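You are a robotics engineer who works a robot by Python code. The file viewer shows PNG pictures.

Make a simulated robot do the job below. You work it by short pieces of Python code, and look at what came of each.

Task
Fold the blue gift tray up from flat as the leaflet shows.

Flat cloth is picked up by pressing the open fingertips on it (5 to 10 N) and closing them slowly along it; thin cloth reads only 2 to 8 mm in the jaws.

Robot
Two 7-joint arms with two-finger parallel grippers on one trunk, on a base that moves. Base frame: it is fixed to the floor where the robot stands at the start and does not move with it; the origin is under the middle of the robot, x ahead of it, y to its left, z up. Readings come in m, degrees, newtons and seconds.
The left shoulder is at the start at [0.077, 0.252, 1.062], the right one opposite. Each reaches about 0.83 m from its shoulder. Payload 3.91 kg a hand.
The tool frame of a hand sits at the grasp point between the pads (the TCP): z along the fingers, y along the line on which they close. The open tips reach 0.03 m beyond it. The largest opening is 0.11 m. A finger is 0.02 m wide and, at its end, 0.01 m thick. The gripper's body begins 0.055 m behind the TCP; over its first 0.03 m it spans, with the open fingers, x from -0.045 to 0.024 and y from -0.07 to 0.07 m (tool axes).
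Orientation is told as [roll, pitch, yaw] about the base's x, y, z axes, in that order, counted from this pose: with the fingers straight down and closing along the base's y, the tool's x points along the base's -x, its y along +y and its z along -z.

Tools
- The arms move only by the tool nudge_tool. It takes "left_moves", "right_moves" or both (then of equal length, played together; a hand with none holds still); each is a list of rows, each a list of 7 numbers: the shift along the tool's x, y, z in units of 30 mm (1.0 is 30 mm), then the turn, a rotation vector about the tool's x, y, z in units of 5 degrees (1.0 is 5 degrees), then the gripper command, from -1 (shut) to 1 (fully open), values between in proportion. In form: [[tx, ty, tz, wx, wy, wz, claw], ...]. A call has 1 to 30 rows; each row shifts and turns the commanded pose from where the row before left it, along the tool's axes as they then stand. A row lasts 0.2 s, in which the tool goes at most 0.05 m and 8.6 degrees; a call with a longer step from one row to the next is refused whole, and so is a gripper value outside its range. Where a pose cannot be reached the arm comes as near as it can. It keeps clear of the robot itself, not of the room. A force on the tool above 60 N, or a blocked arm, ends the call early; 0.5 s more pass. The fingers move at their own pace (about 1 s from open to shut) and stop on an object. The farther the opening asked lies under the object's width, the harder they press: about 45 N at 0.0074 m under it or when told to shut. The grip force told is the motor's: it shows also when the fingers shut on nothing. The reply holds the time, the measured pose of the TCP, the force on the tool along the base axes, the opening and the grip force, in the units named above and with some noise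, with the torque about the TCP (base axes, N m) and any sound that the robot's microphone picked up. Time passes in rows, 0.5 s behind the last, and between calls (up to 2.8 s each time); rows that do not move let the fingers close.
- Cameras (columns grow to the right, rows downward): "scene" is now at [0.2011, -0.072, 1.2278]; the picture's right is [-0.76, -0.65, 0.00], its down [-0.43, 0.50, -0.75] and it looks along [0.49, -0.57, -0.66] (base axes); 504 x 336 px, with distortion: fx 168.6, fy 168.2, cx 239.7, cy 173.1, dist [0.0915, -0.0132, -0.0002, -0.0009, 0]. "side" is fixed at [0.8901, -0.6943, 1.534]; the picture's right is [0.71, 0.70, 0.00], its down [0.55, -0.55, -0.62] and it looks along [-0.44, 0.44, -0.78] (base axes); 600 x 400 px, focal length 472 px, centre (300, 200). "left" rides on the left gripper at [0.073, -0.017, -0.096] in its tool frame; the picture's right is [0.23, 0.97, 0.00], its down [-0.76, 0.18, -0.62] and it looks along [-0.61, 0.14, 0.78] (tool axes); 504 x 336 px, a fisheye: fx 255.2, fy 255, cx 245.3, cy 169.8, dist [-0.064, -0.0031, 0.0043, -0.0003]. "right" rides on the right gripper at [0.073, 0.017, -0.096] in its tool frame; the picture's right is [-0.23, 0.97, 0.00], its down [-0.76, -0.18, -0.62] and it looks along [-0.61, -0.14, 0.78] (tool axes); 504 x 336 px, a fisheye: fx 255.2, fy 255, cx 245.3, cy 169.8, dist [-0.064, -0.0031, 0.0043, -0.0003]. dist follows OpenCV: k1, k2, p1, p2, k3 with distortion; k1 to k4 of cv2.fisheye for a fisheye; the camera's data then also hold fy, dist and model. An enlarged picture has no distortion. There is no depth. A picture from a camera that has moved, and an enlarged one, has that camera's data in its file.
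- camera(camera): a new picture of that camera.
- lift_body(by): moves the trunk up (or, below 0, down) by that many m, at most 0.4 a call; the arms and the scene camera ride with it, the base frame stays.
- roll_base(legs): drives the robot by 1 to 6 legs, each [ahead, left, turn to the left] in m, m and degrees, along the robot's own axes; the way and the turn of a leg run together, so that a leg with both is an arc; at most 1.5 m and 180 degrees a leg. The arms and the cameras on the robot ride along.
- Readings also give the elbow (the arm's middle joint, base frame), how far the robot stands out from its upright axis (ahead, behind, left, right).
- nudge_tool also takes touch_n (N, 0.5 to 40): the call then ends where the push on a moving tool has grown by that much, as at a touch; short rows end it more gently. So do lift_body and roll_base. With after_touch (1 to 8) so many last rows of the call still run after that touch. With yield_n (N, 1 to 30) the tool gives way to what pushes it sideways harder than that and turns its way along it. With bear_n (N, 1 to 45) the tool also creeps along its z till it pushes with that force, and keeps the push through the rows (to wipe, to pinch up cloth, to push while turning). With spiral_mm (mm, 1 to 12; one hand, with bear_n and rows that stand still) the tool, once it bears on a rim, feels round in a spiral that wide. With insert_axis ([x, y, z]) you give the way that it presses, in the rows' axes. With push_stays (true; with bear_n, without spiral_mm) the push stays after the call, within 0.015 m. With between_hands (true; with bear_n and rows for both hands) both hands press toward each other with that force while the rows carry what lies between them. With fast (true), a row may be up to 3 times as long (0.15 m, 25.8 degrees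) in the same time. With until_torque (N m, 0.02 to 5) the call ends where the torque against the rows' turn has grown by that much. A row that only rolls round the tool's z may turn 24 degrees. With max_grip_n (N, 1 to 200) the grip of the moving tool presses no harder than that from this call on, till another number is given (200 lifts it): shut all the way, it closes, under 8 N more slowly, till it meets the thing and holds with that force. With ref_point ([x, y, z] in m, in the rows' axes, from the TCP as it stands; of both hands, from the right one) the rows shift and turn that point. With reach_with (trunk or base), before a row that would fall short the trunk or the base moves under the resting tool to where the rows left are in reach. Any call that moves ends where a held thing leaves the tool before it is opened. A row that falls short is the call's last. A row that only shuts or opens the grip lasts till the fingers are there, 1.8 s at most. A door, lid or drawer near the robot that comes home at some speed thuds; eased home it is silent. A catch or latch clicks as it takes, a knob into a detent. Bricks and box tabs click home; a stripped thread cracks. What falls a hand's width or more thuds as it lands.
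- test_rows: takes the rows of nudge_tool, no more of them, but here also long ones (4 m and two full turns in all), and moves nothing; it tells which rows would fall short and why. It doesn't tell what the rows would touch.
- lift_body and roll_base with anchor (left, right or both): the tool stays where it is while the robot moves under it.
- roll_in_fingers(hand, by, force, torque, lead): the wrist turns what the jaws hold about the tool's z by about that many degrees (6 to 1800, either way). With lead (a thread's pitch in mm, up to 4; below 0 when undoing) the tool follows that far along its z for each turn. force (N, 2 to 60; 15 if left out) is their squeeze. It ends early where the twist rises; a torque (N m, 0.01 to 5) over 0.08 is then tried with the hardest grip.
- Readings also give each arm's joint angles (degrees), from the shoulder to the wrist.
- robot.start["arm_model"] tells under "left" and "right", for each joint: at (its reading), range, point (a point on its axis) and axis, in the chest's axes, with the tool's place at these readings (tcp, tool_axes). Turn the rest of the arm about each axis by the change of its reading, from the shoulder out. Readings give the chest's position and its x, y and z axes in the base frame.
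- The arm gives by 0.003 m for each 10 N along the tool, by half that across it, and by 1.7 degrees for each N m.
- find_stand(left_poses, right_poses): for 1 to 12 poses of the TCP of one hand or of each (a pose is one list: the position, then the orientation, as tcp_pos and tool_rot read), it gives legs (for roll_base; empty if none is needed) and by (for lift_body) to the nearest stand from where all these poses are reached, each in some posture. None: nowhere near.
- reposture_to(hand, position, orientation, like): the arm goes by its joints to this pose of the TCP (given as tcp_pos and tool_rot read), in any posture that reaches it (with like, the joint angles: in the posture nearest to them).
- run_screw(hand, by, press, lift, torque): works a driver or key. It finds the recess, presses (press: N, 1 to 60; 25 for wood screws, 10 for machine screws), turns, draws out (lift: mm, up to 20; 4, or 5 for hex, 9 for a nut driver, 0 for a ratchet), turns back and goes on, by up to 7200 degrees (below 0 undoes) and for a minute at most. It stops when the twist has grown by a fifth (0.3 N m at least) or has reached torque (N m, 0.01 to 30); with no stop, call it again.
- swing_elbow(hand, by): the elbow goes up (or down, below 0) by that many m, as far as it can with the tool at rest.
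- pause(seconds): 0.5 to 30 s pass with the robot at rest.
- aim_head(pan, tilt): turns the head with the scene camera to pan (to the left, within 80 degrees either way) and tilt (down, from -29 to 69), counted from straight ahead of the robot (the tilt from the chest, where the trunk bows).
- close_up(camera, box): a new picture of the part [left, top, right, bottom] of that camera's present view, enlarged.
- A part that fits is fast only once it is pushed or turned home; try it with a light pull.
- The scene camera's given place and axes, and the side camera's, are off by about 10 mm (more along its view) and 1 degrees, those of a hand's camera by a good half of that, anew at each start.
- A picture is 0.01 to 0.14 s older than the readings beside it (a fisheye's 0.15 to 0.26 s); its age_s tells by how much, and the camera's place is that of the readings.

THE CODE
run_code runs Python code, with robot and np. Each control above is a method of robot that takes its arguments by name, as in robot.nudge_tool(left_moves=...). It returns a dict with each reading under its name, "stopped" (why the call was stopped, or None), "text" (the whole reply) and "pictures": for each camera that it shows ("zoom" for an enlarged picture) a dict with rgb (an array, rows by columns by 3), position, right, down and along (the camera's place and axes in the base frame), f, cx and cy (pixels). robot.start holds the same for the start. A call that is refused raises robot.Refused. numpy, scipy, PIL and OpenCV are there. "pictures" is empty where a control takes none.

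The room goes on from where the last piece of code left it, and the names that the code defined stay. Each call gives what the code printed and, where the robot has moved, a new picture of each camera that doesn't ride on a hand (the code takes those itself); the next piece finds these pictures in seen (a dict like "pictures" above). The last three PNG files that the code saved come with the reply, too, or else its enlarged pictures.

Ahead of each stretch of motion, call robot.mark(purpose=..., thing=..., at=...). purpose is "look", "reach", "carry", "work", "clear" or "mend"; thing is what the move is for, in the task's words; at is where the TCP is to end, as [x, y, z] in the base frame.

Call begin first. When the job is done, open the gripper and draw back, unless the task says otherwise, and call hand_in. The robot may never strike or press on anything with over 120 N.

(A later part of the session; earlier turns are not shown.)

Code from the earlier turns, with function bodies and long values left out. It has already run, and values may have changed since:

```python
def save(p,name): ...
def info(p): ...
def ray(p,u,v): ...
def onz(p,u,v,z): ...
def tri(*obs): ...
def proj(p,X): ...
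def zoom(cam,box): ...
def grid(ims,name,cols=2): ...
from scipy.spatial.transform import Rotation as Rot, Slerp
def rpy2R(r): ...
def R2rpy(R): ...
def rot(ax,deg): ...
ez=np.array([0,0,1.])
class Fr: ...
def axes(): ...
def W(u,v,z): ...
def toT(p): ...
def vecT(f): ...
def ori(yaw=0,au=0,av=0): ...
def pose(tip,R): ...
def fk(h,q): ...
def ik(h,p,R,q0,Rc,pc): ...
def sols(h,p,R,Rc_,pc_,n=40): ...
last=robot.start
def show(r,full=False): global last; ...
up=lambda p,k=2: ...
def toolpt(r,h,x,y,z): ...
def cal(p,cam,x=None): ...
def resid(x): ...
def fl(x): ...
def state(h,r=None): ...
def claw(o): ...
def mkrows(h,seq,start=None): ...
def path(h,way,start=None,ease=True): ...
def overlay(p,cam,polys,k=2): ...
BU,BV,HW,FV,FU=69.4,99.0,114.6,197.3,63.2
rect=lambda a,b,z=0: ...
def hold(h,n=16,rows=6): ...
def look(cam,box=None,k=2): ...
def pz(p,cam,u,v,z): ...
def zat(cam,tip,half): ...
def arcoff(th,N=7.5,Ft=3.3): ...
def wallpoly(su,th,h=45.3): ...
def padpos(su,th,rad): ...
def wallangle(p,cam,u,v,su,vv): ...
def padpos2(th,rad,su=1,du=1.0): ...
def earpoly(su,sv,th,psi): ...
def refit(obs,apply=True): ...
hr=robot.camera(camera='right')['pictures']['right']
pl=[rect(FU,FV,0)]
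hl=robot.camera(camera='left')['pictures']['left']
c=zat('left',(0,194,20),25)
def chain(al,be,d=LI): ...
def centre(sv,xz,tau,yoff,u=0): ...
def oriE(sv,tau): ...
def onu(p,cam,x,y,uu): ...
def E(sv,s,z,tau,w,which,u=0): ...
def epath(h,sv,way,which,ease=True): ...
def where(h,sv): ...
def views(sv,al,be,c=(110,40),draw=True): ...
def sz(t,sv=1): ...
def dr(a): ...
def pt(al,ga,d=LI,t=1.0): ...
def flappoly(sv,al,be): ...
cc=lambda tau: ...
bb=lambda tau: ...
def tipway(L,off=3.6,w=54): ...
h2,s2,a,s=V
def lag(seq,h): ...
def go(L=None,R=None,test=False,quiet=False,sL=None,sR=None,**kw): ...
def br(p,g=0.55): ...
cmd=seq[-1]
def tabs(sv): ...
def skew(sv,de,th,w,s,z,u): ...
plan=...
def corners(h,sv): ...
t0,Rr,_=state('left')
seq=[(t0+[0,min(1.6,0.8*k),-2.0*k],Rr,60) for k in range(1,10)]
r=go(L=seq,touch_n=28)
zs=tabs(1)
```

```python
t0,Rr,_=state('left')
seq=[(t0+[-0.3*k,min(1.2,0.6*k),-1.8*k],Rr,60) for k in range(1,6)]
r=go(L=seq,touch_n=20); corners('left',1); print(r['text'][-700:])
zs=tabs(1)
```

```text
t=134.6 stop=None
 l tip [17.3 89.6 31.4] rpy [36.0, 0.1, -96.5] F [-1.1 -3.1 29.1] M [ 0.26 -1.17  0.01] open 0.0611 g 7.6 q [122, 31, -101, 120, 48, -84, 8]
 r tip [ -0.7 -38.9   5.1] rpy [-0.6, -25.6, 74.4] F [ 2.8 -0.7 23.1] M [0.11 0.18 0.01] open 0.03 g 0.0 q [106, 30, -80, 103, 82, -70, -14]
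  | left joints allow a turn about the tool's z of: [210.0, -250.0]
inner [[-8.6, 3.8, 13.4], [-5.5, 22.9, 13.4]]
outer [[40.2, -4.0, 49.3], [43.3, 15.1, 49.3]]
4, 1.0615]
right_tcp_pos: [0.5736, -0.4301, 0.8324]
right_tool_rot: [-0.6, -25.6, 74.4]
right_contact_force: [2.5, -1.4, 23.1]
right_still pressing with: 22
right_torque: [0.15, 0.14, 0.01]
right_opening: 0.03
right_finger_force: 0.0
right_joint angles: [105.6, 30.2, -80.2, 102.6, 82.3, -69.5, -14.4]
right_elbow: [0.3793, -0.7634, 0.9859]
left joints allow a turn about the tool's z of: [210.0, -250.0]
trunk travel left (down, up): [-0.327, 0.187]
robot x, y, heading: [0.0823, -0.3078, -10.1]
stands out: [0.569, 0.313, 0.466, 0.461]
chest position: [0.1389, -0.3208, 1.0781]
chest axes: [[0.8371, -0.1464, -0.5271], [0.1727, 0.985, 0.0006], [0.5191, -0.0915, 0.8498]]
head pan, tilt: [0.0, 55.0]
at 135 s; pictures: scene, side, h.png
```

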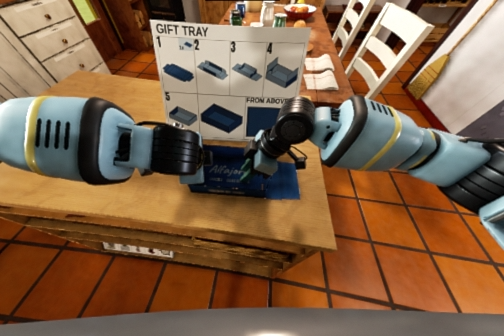

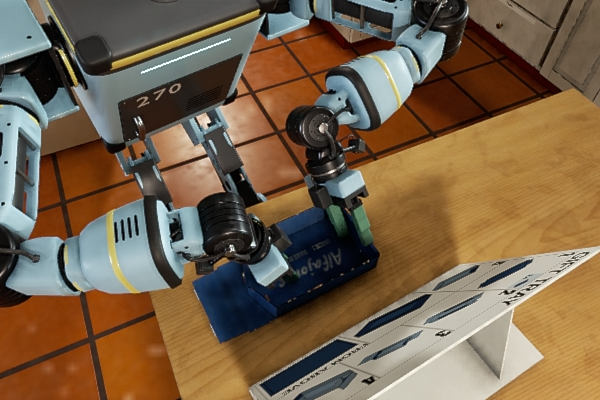

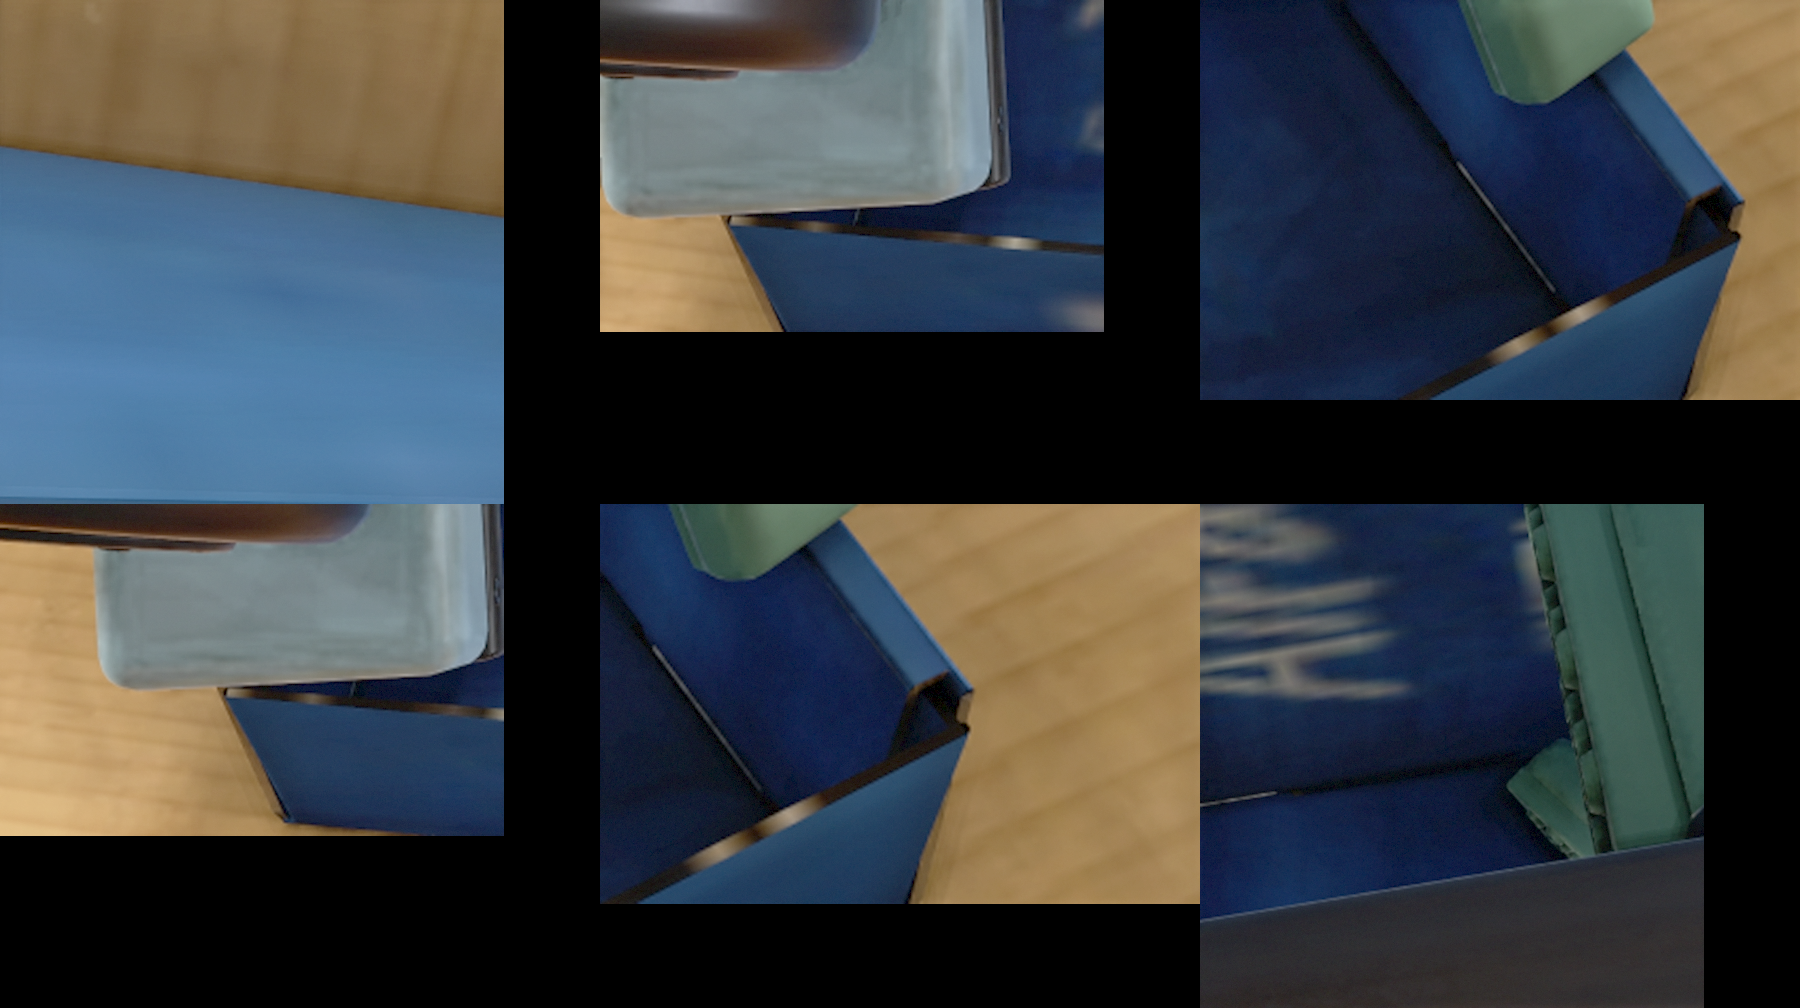

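```python
def skew(sv,de,th,w,s,z,u,ro=0):
    R=rot(ez,-sv*de)@ori(0,au=sv*th)@rot([0,1,0],ro)
    X,Y=vecT(R[:,0]),vecT(R[:,1])
    return np.array([u,sv*(BV-s),z])-9.7*X+sv*w/2*Y,R,w
print('x axis',vecT(skew(1,81,33,60,3,16,-9,18)[1][:,0]),'z axis',vecT(skew(1,81,33,60,3,16,-9,18)[1][:,2]))
Rfree=rpy2R([33.4,0.4,-96.5]); cmd=(np.array([15.8,92.2,13.1]),Rfree,60)
seq=[skew(1,81,33,60,2.4,z,-9.5,ro) for z,ro in [(4,1),(10,5),(13.5,11),(14,16),(13,18),(10.5,18),(8,18),(5.5,18),(3.5,18)]]
print(seq[0][0]); go(L=seq,sL=cmd,test=True)
```

```text
x axis [-0.315   0.913   0.2592] z axis [ 0.4633  0.3862 -0.7976]
[16.9586 90.9712 20.1972]
every row is in reach
at 135 s; pictures: scene, side
```

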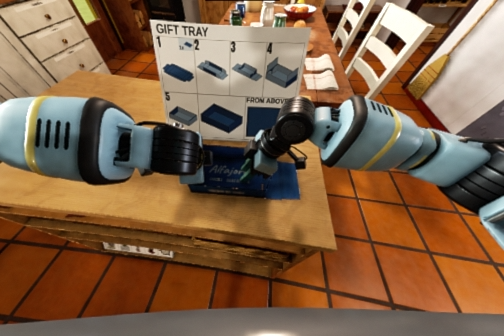

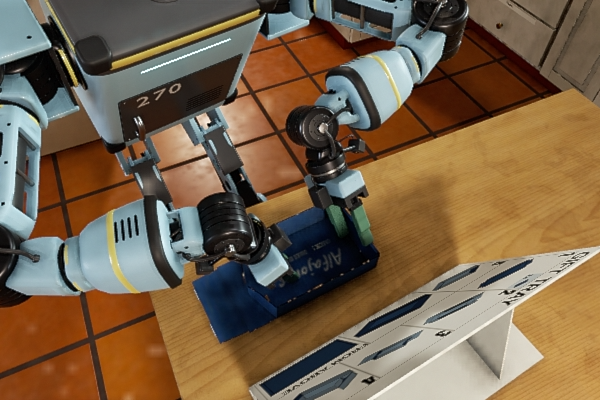

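```python
robot.mark(purpose='work',thing='press the top of the left inner wall down',at=fl(pose(skew(1,81,33,60,2.4,16,-9.5,18)[0],seq[-1][1])[:3]))
r=go(L=seq,sL=cmd); corners('left',1); cmd=seq[-1]
zs=tabs(1)
```

```text
t=136.5 stop=None
 l tip [17.2 89.9 30.5] rpy [36.0, 15.0, -85.9] F [-7.5  0.1 24.4] M [ 0.47 -0.87  0.14] open 0.0604 g 4.0 q [126, 18, -104, 110, 57, -99, 12]
 r tip [ -0.7 -38.9   5.1] rpy [-0.6, -25.5, 74.5] F [ 3.3 -0.3 20.4] M [ 0.1   0.14 -0.01] open 0.03 g 0.1 q [106, 30, -80, 103, 83, -70, -14]
  | left joints allow a turn about the tool's z of: [190.0, -170.0]
inner [[-10.5, 4.2, 15.9], [-4.1, 21.8, 10.8]]
outer [[38.6, -3.7, 50.1], [45.0, 14.0, 45.1]]
at 137 s; pictures: scene, side, h.png
```

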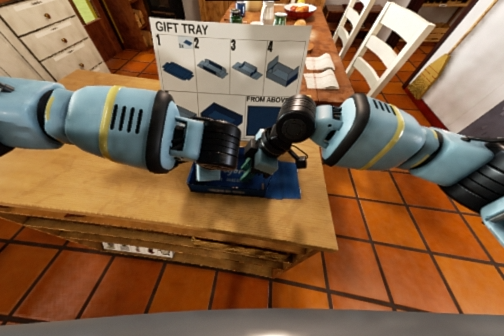

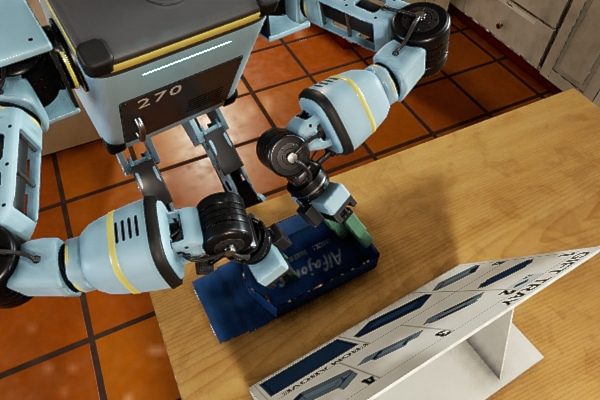

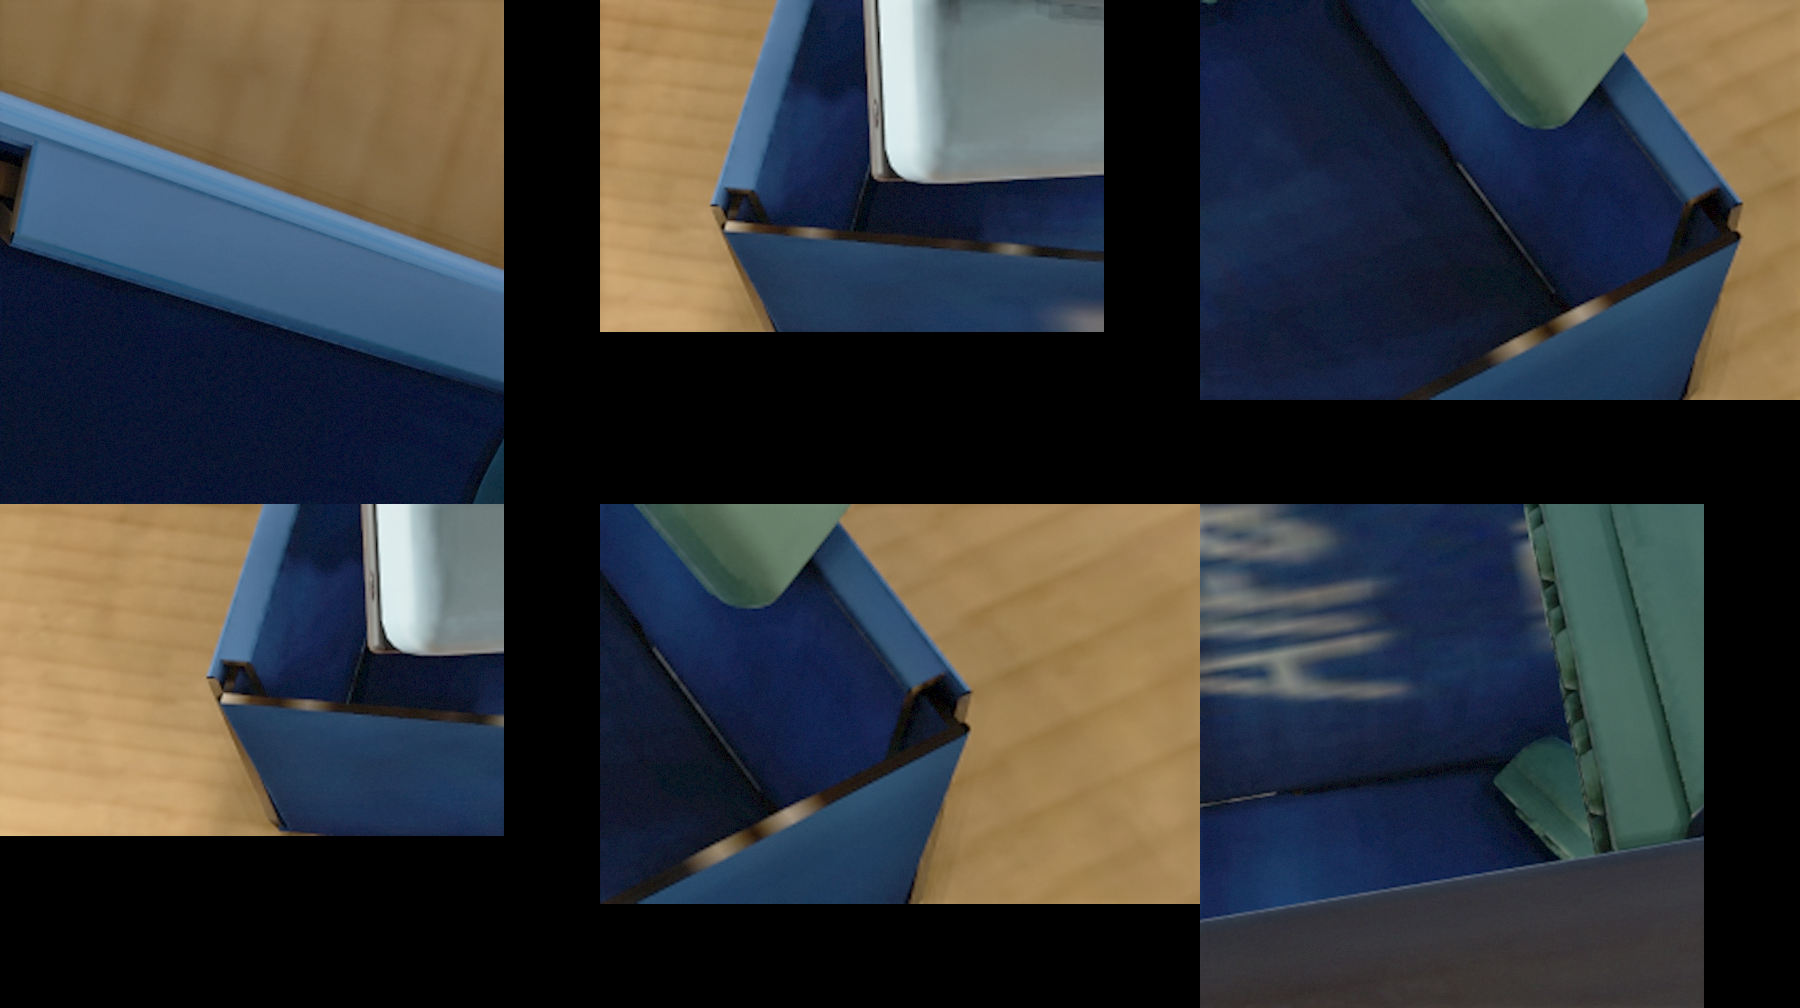

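```python
print(last['text'][:900]); print(list(last.keys()))
KNOWN=set(robot.start.keys())|{'left_mean force','right_mean force','left_still pressing with','right_still pressing with'}
_show=show; LOG=[]
def show(r,full=False):
    _show(r,full); LOG.append(r['text'])
    for k in r:
        if k not in KNOWN and 'joints allow' not in k: print('  **',k,r[k])
z=zat('right',(25,96,0),20); z2=zat('right',(45,96,0),20)
grid([br(dict(rgb=up(z,2)),0.45),br(dict(rgb=up(z2,2)),0.45)],'h.png',2)
```

```text
clock: 136.5
left_tcp_pos: [0.6122, -0.306, 0.8542]
left_tool_rot: [36.0, 15.0, -85.9]
left_contact_force: [-7.2, 2.1, 24.4]
left_torque: [0.22, -0.97, 0.14]
left_opening: 0.0604
left_finger_force: 4.0
left_joint angles: [125.5, 18.4, -104.3, 110.0, 57.3, -99.4, 11.6]
left_elbow: [0.5333, -0.0542, 1.0745]
right_tcp_pos: [0.5736, -0.4301, 0.8324]
right_tool_rot: [-0.6, -25.5, 74.5]
right_contact_force: [3.1, -1.2, 20.4]
right_still pressing with: 22
right_torque: [0.13, 0.11, -0.01]
right_opening: 0.03
right_finger_force: 0.1
right_joint angles: [106.1, 30.3, -79.9, 102.9, 82.6, -69.9, -14.1]
right_elbow: [0.3774, -0.7608, 0.984]
left joints allow a turn about the tool's z of: [190.0, -170.0]
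trunk travel left (down, up): [-0.327, 0.187]
robot x, y, heading: [0.0822, -0.3078, -10.1]
stands out: [0.572, 0.313, 0.392, 0.461]
chest position: [0.1396, -0.3201, 1.0735]
chest axes: [[0.8349, -0
['stopped', 'text', 'clock', 'left_tcp_pos', 'left_tool_rot', 'left_contact_force', 'left_torque', 'left_opening', 'left_finger_force', 'left_joint angles', 'left_elbow', 'right_tcp_pos', 'right_tool_rot', 'right_contact_force', 'right_still pressing with', 'right_torque', 'right_opening', 'right_finger_force', 'right_joint angles', 'right_elbow', "left joints allow a turn about the tool's z of", 'trunk travel left (down, up)', 'robot x, y, heading', 'stands out', 'chest position', 'chest axes', 'head pan, tilt', 'pictures']
at 137 s; pictures: none, as the robot has not moved
```

View /workdir/runs/start0/h.png

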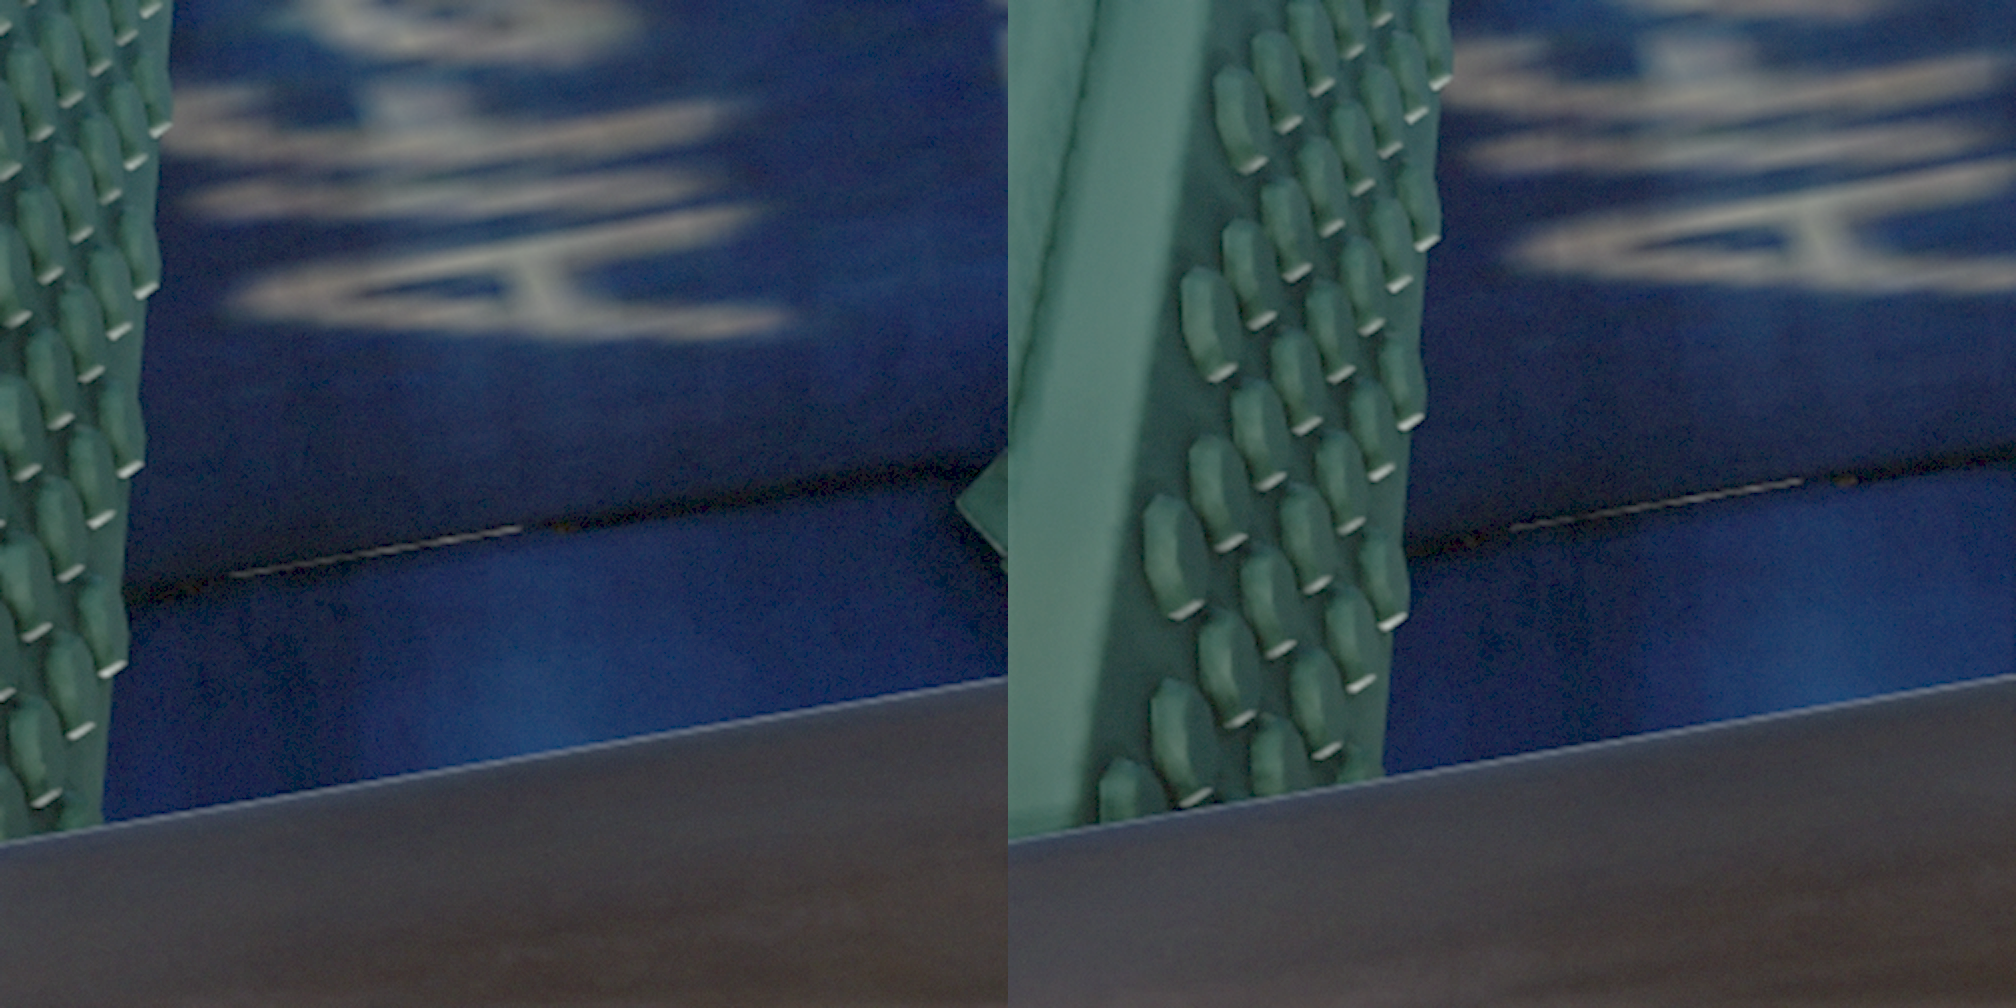

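```python
robot.mark(purpose='clear',thing='top of the left inner wall',at=fl(pose(skew(1,81,33,60,3,21,-9.5,18)[0],cmd[1])[:3]))
seq=[skew(1,81,33,60,s_,z,-9.5,18) for z,s_ in [(8,2.4),(14,2.6),(19,3),(22,3.2)]]
r=go(L=seq,sL=cmd); corners('left',1); cmd=seq[-1]
zs=tabs(1)
```

```text
t=137.8 stop=None
 l tip [16.7 89.9 35.8] rpy [33.9, 15.0, -86.4] F [-0.1 -1.6  0.6] M [ 0.02 -0.02 -0.01] open 0.0595 g 0.1 q [126, 19, -103, 110, 60, -99, 10]
 r tip [ -0.6 -38.8   5.1] rpy [-0.3, -25.5, 74.1] F [-0.7 -1.5 23.4] M [ 0.03  0.18 -0.01] open 0.03 g 0.1 q [106, 30, -80, 103, 83, -70, -14]
  | left joints allow a turn about the tool's z of: [190.0, -170.0]
inner [[-11.1, 4.3, 22.3], [-5.0, 22.0, 17.2]]
outer [[38.3, -3.9, 54.3], [44.5, 13.8, 49.3]]
at 138 s; pictures: scene, side, h.png
```

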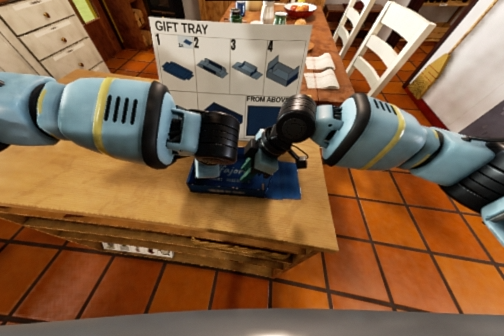

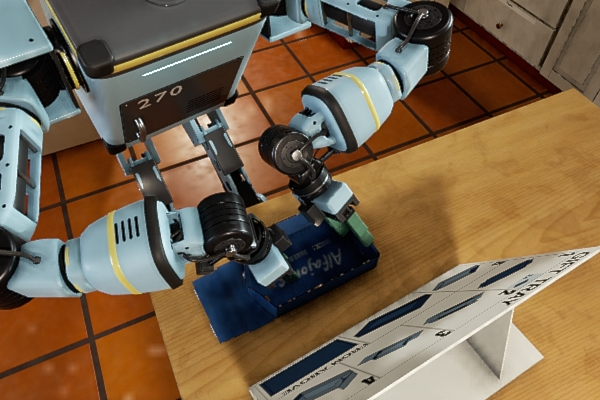

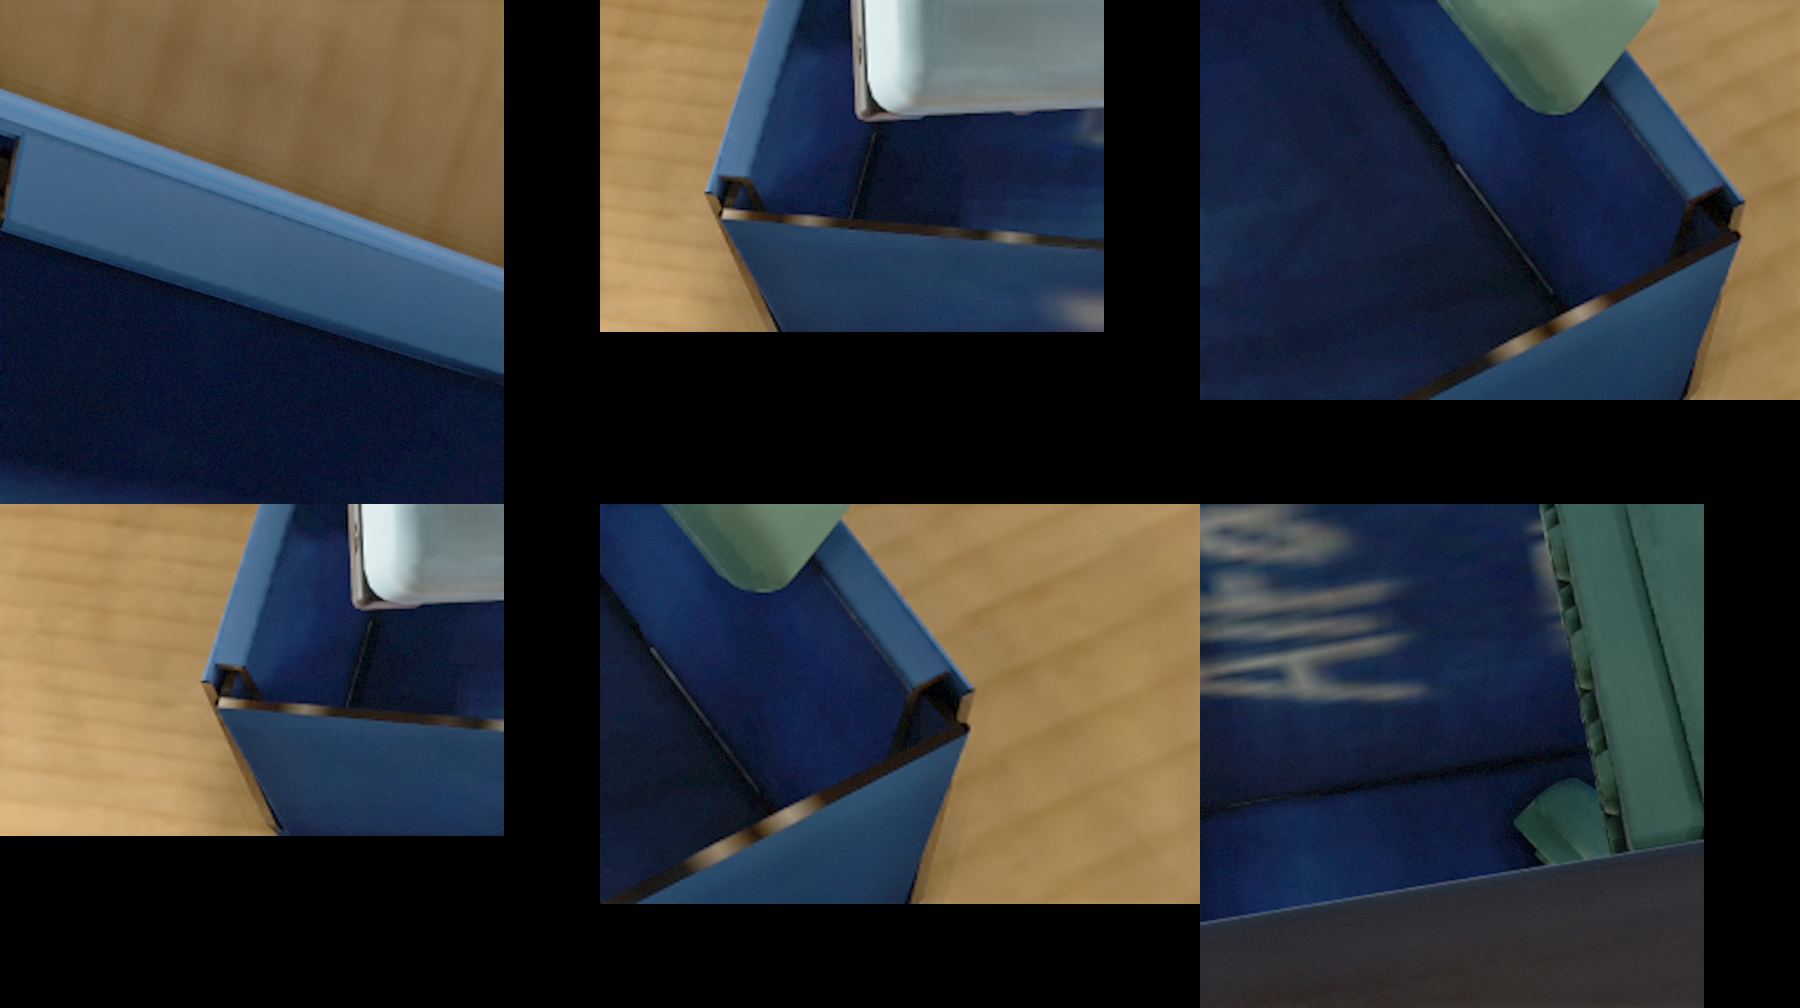

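```python
seq=[skew(1,81,33,60,s_,z,-9.5,18) for z,s_ in [(23,5),(24.5,8),(26,10)]]
r=go(L=seq,sL=cmd); corners('left',1); cmd=seq[-1]
zs=tabs(1)
```

```text
t=138.9 stop=None
 l tip [17.1 83.5 40.2] rpy [33.9, 15.0, -86.4] F [-0.1  0.3  0.7] M [0.   0.02 0.  ] open 0.0595 g 0.2 q [126, 18, -102, 109, 60, -100, 10]
 r tip [ -0.6 -38.8   5.1] rpy [-0.3, -25.5, 74.1] F [-0.5 -2.1 22.9] M [ 0.03  0.23 -0.04] open 0.03 g 0.1 q [106, 30, -80, 103, 83, -70, -14]
  | left joints allow a turn about the tool's z of: [190.0, -170.0]
inner [[-10.7, 10.7, 26.7], [-4.5, 28.4, 21.6]]
outer [[38.8, 2.6, 58.7], [44.9, 20.2, 53.7]]
at 139 s; pictures: scene, side, h.png
```

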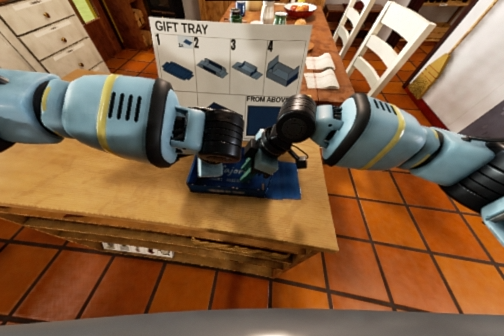

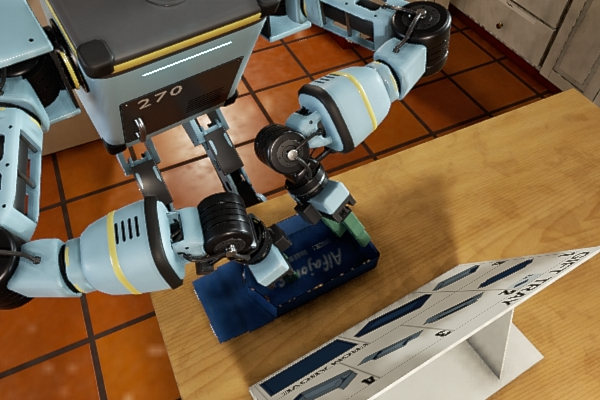

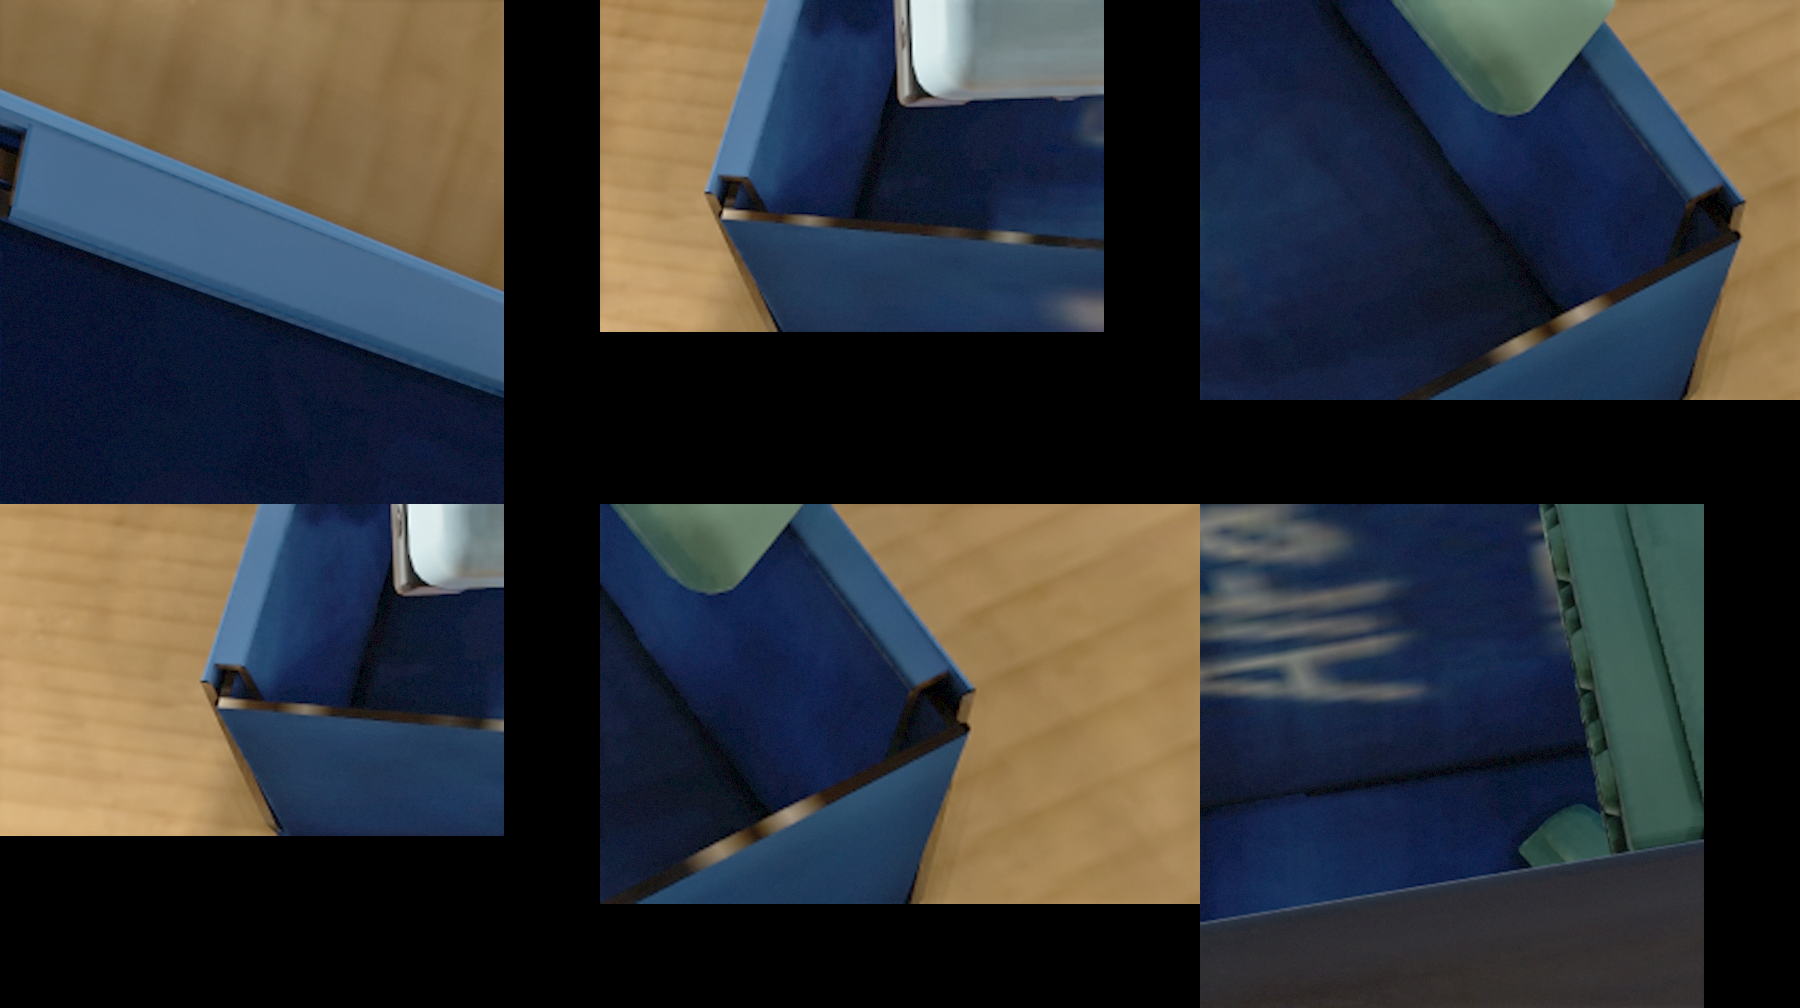

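```python
LH=ori(-90,au=-25)
t0,Rr,_=state('left')
robot.mark(purpose='reach',thing='floor of the blue gift tray',at=fl(pose((0,42,5),LH)[:3]))
Ls=path('left',[(5,(6,58,30),Rot.from_rotvec(Rot.from_matrix(LH@Rr.T).as_rotvec()*0.6).as_matrix()@Rr,45),(5,(0,42,9.5),LH,30)])
print(np.round([np.linalg.norm(x[3:6])*5 for x in mkrows('left',Ls)],1)); go(L=Ls,test=True)
r=go(L=Ls)
robot.mark(purpose='work',thing='hold down the floor of the blue gift tray',at=fl(pose((0,42,5),LH)[:3]))
r=hold('left',22,rows=6)
a=zoom('side',[165,200,375,360]); c=zoom('scene',[170,125,320,225]); hr=robot.camera(camera='right')['pictures']['right']; hl=robot.camera(camera='left')['pictures']['left']
pl=[rect(BU,BV),rect(FU,FV),earpoly(1,-1,88,78),earpoly(-1,-1,86,75)]
grid([overlay(hl,'left',pl,1),overlay(hr,'right',pl,1),overlay(a,'side',pl,1),overlay(c,'scene',pl,1)],'h.png',2)
```

```text
[2.6 6.6 8.7 8.8 7.  5.8 6.  5.4 3.9 1.5]
every row is in reach
Traceback (most recent call last):
  File "code71", line 7, in <module>
    r=go(L=Ls)
  File "code57", line 7, in go
    r=robot.nudge_tool(**a,**kw)
Refused: row 3 steps farther than a row can; nothing moved
at 139 s; pictures: scene, side
```

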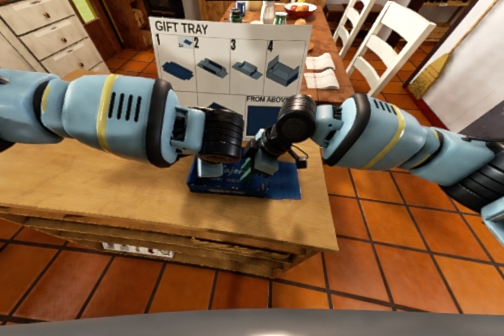

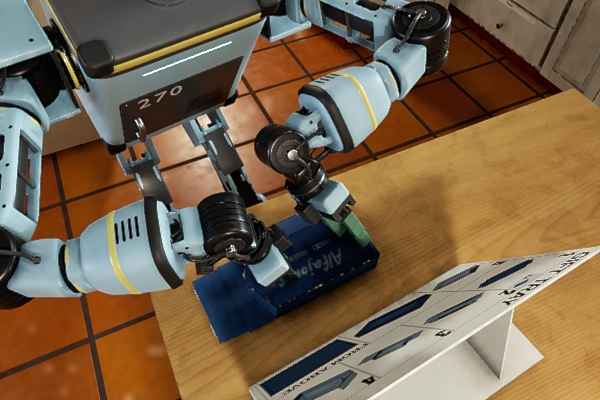

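```python
Ls=path('left',[(6,(6,58,30),Rot.from_rotvec(Rot.from_matrix(LH@Rr.T).as_rotvec()*0.6).as_matrix()@Rr,45),(5,(0,42,9.5),LH,30)])
print(np.round([np.linalg.norm(x[3:6])*5 for x in mkrows('left',Ls)],1))
r=go(L=Ls)
robot.mark(purpose='work',thing='hold down the floor of the blue gift tray',at=fl(pose((0,42,5),LH)[:3]))
r=hold('left',22,rows=6)
a=zoom('side',[165,200,375,360]); c=zoom('scene',[170,125,320,225]); hr=robot.camera(camera='right')['pictures']['right']; hl=robot.camera(camera='left')['pictures']['left']
pl=[rect(BU,BV),rect(FU,FV),earpoly(1,-1,88,78),earpoly(-1,-1,86,75)]
grid([overlay(hl,'left',pl,1),overlay(hr,'right',pl,1),overlay(a,'side',pl,1),overlay(c,'scene',pl,1)],'h.png',2)
```

```text
[1.8 4.7 6.6 7.4 7.2 6.  5.5 6.  5.5 4.  1.5]
t=141.6 stop=None
 l tip [-0.9 43.7  9.6] rpy [0.1, -24.8, -105.8] F [ 0.   0.2 -0.2] M [ 0.02 -0.01 -0.02] open 0.0314 g 0.1 q [111, 35, -85, 99, 95, -70, -34]
 r tip [ -0.6 -38.8   5.1] rpy [-0.3, -25.5, 74.2] F [-0.5 -0.9 21.1] M [ 0.01  0.14 -0.02] open 0.03 g 0.1 q [106, 30, -80, 103, 83, -70, -14]
  | left joints allow a turn about the tool's z of: [130.0, -210.0]
t=142.9 stop=None
 l tip [-0.7 44.8  5.7] rpy [0.1, -25.4, -105.8] F [-3.2  2.8 22.1] M [-0.02  0.16 -0.01] open 0.0309 g 0.4 q [110, 35, -84, 98, 95, -69, -35]
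 r tip [ -0.6 -38.9   5. ] rpy [-0.5, -25.4, 74.3] F [ 1.8 -1.  20.9] M [ 0.06  0.14 -0.01] open 0.03 g 0.1 q [106, 30, -80, 103, 82, -70, -14]
  | left joints allow a turn about the tool's z of: [130.0, -210.0]
at 143 s; pictures: scene, side, h.png
```

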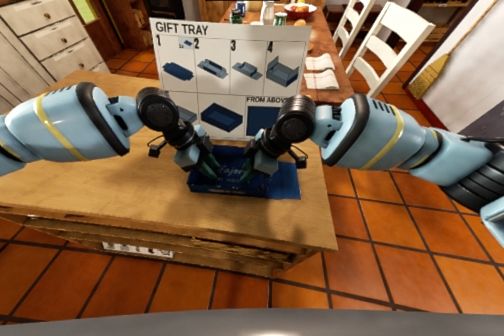

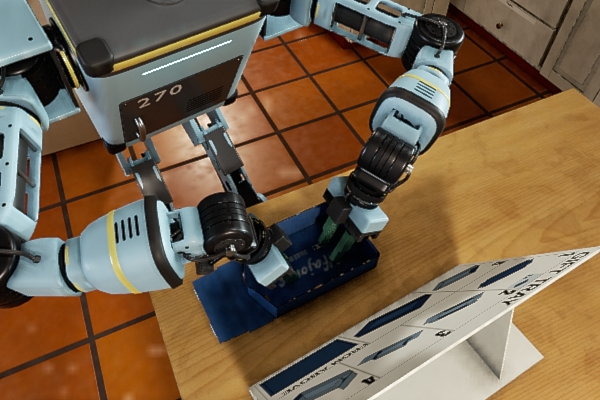

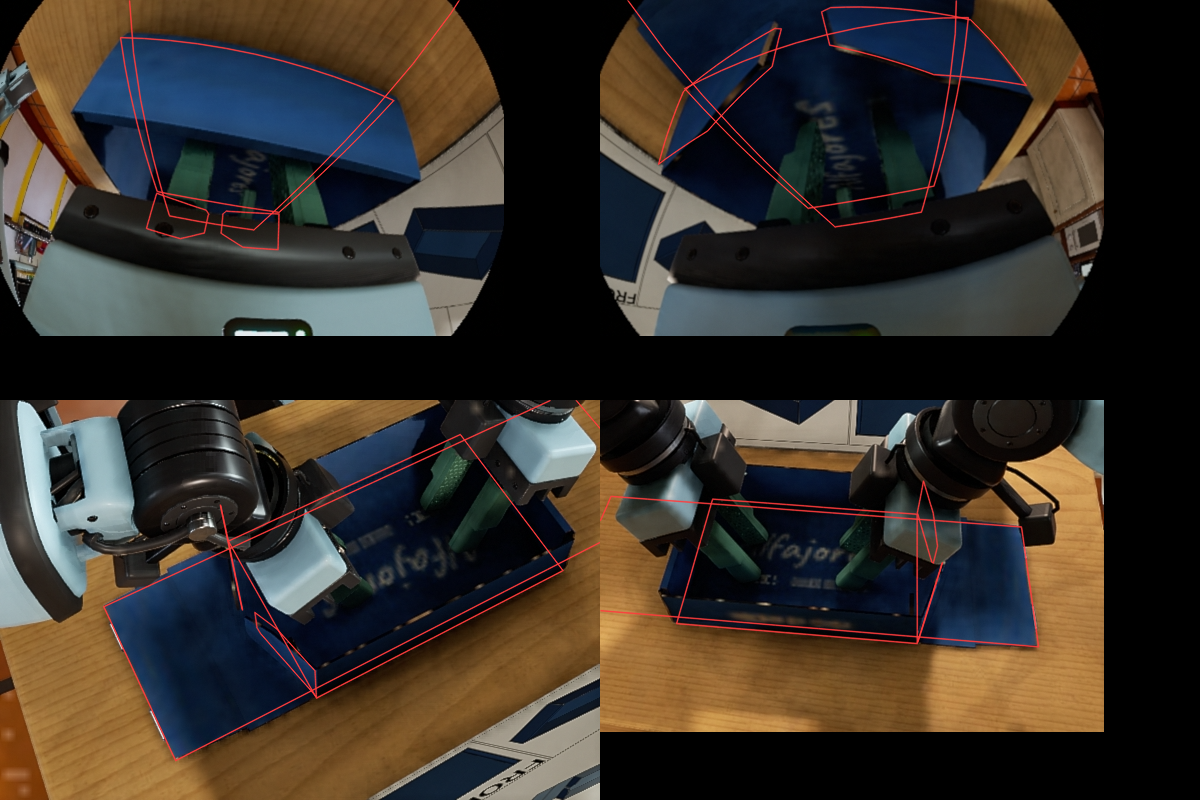

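```python
RE=oriE(-1,1.6)
t0,Rr,_=state('right'); st0=(t0+[0,0,-12],Rr,30)
robot.mark(purpose='reach',thing='edge of the right end flap',at=fl(pose((0,-142,1),RE)[:3]))
Rs=path('right',[(2,(0,-40,18),ori(88,au=24),30),(3,(0,-68,58),ori(70,au=17),30),(4,(0,-125,66),ori(42,au=8),55),(4,(0,-146,56),ori(13,au=2.5),110),(5,(0,-147,5),RE,110)],start=st0)
print(np.round([np.linalg.norm(x[3:6])*5 for x in mkrows('right',Rs,st0)],1)); go(R=Rs,sR=st0,test=True)
r=go(R=Rs,sR=st0)
t0,Rr,_=state('right')
r=go(R=[(t0,Rr,110)]*5,bear_n=2.5,push_stays=True)
hr=robot.camera(camera='right')['pictures']['right']
c=zat('right',(0,-200,0),40); a=zat('side',(0,-160,10),45); s=zat('scene',(0,-200,5),15)
grid([hr,c,a,s],'h.png',2)
```

```text
[0.7 1.7 4.3 7.4 7.6 7.1 7.4 7.5 7.4 8.  8.5 7.6 5.4 3.9 3.5 2.9 2.  0.7]
every row is in reach
t=147.6 stop=None
 l tip [-0.6 44.8  5.7] rpy [0.0, -25.4, -105.8] F [-5.6  2.3 22.3] M [-0.05  0.17  0.  ] open 0.0309 g 0.4 q [111, 35, -84, 99, 95, -69, -35]
 r tip [  -0.9 -148.2    7.4] rpy [0.9, 0.4, -15.5] F [-0.4 -0.1  0.1] M [-0.05  0.01  0.  ] open 0.1098 g 0.1 q [115, 34, -86, 105, 84, -90, 76]
  | right joints allow a turn about the tool's z of: [90.0, -240.0]
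t=149.0 stop=None
 l tip [-0.5 44.8  5.7] rpy [0.0, -25.4, -105.9] F [-4.4  2.  22.6] M [-0.03  0.16 -0.01] open 0.0309 g 0.6 q [111, 35, -84, 99, 95, -69, -35]
 r tip [  -0.5 -147.7    2.7] rpy [0.9, 0.4, -15.5] F [ 0.4 -0.3  0.4] M [-0.01  0.01 -0.03] open 0.1098 g 0.0 q [114, 34, -86, 105, 84, -90, 76]
  | right joints allow a turn about the tool's z of: [90.0, -240.0]
at 149 s; pictures: scene, side, h.png
```

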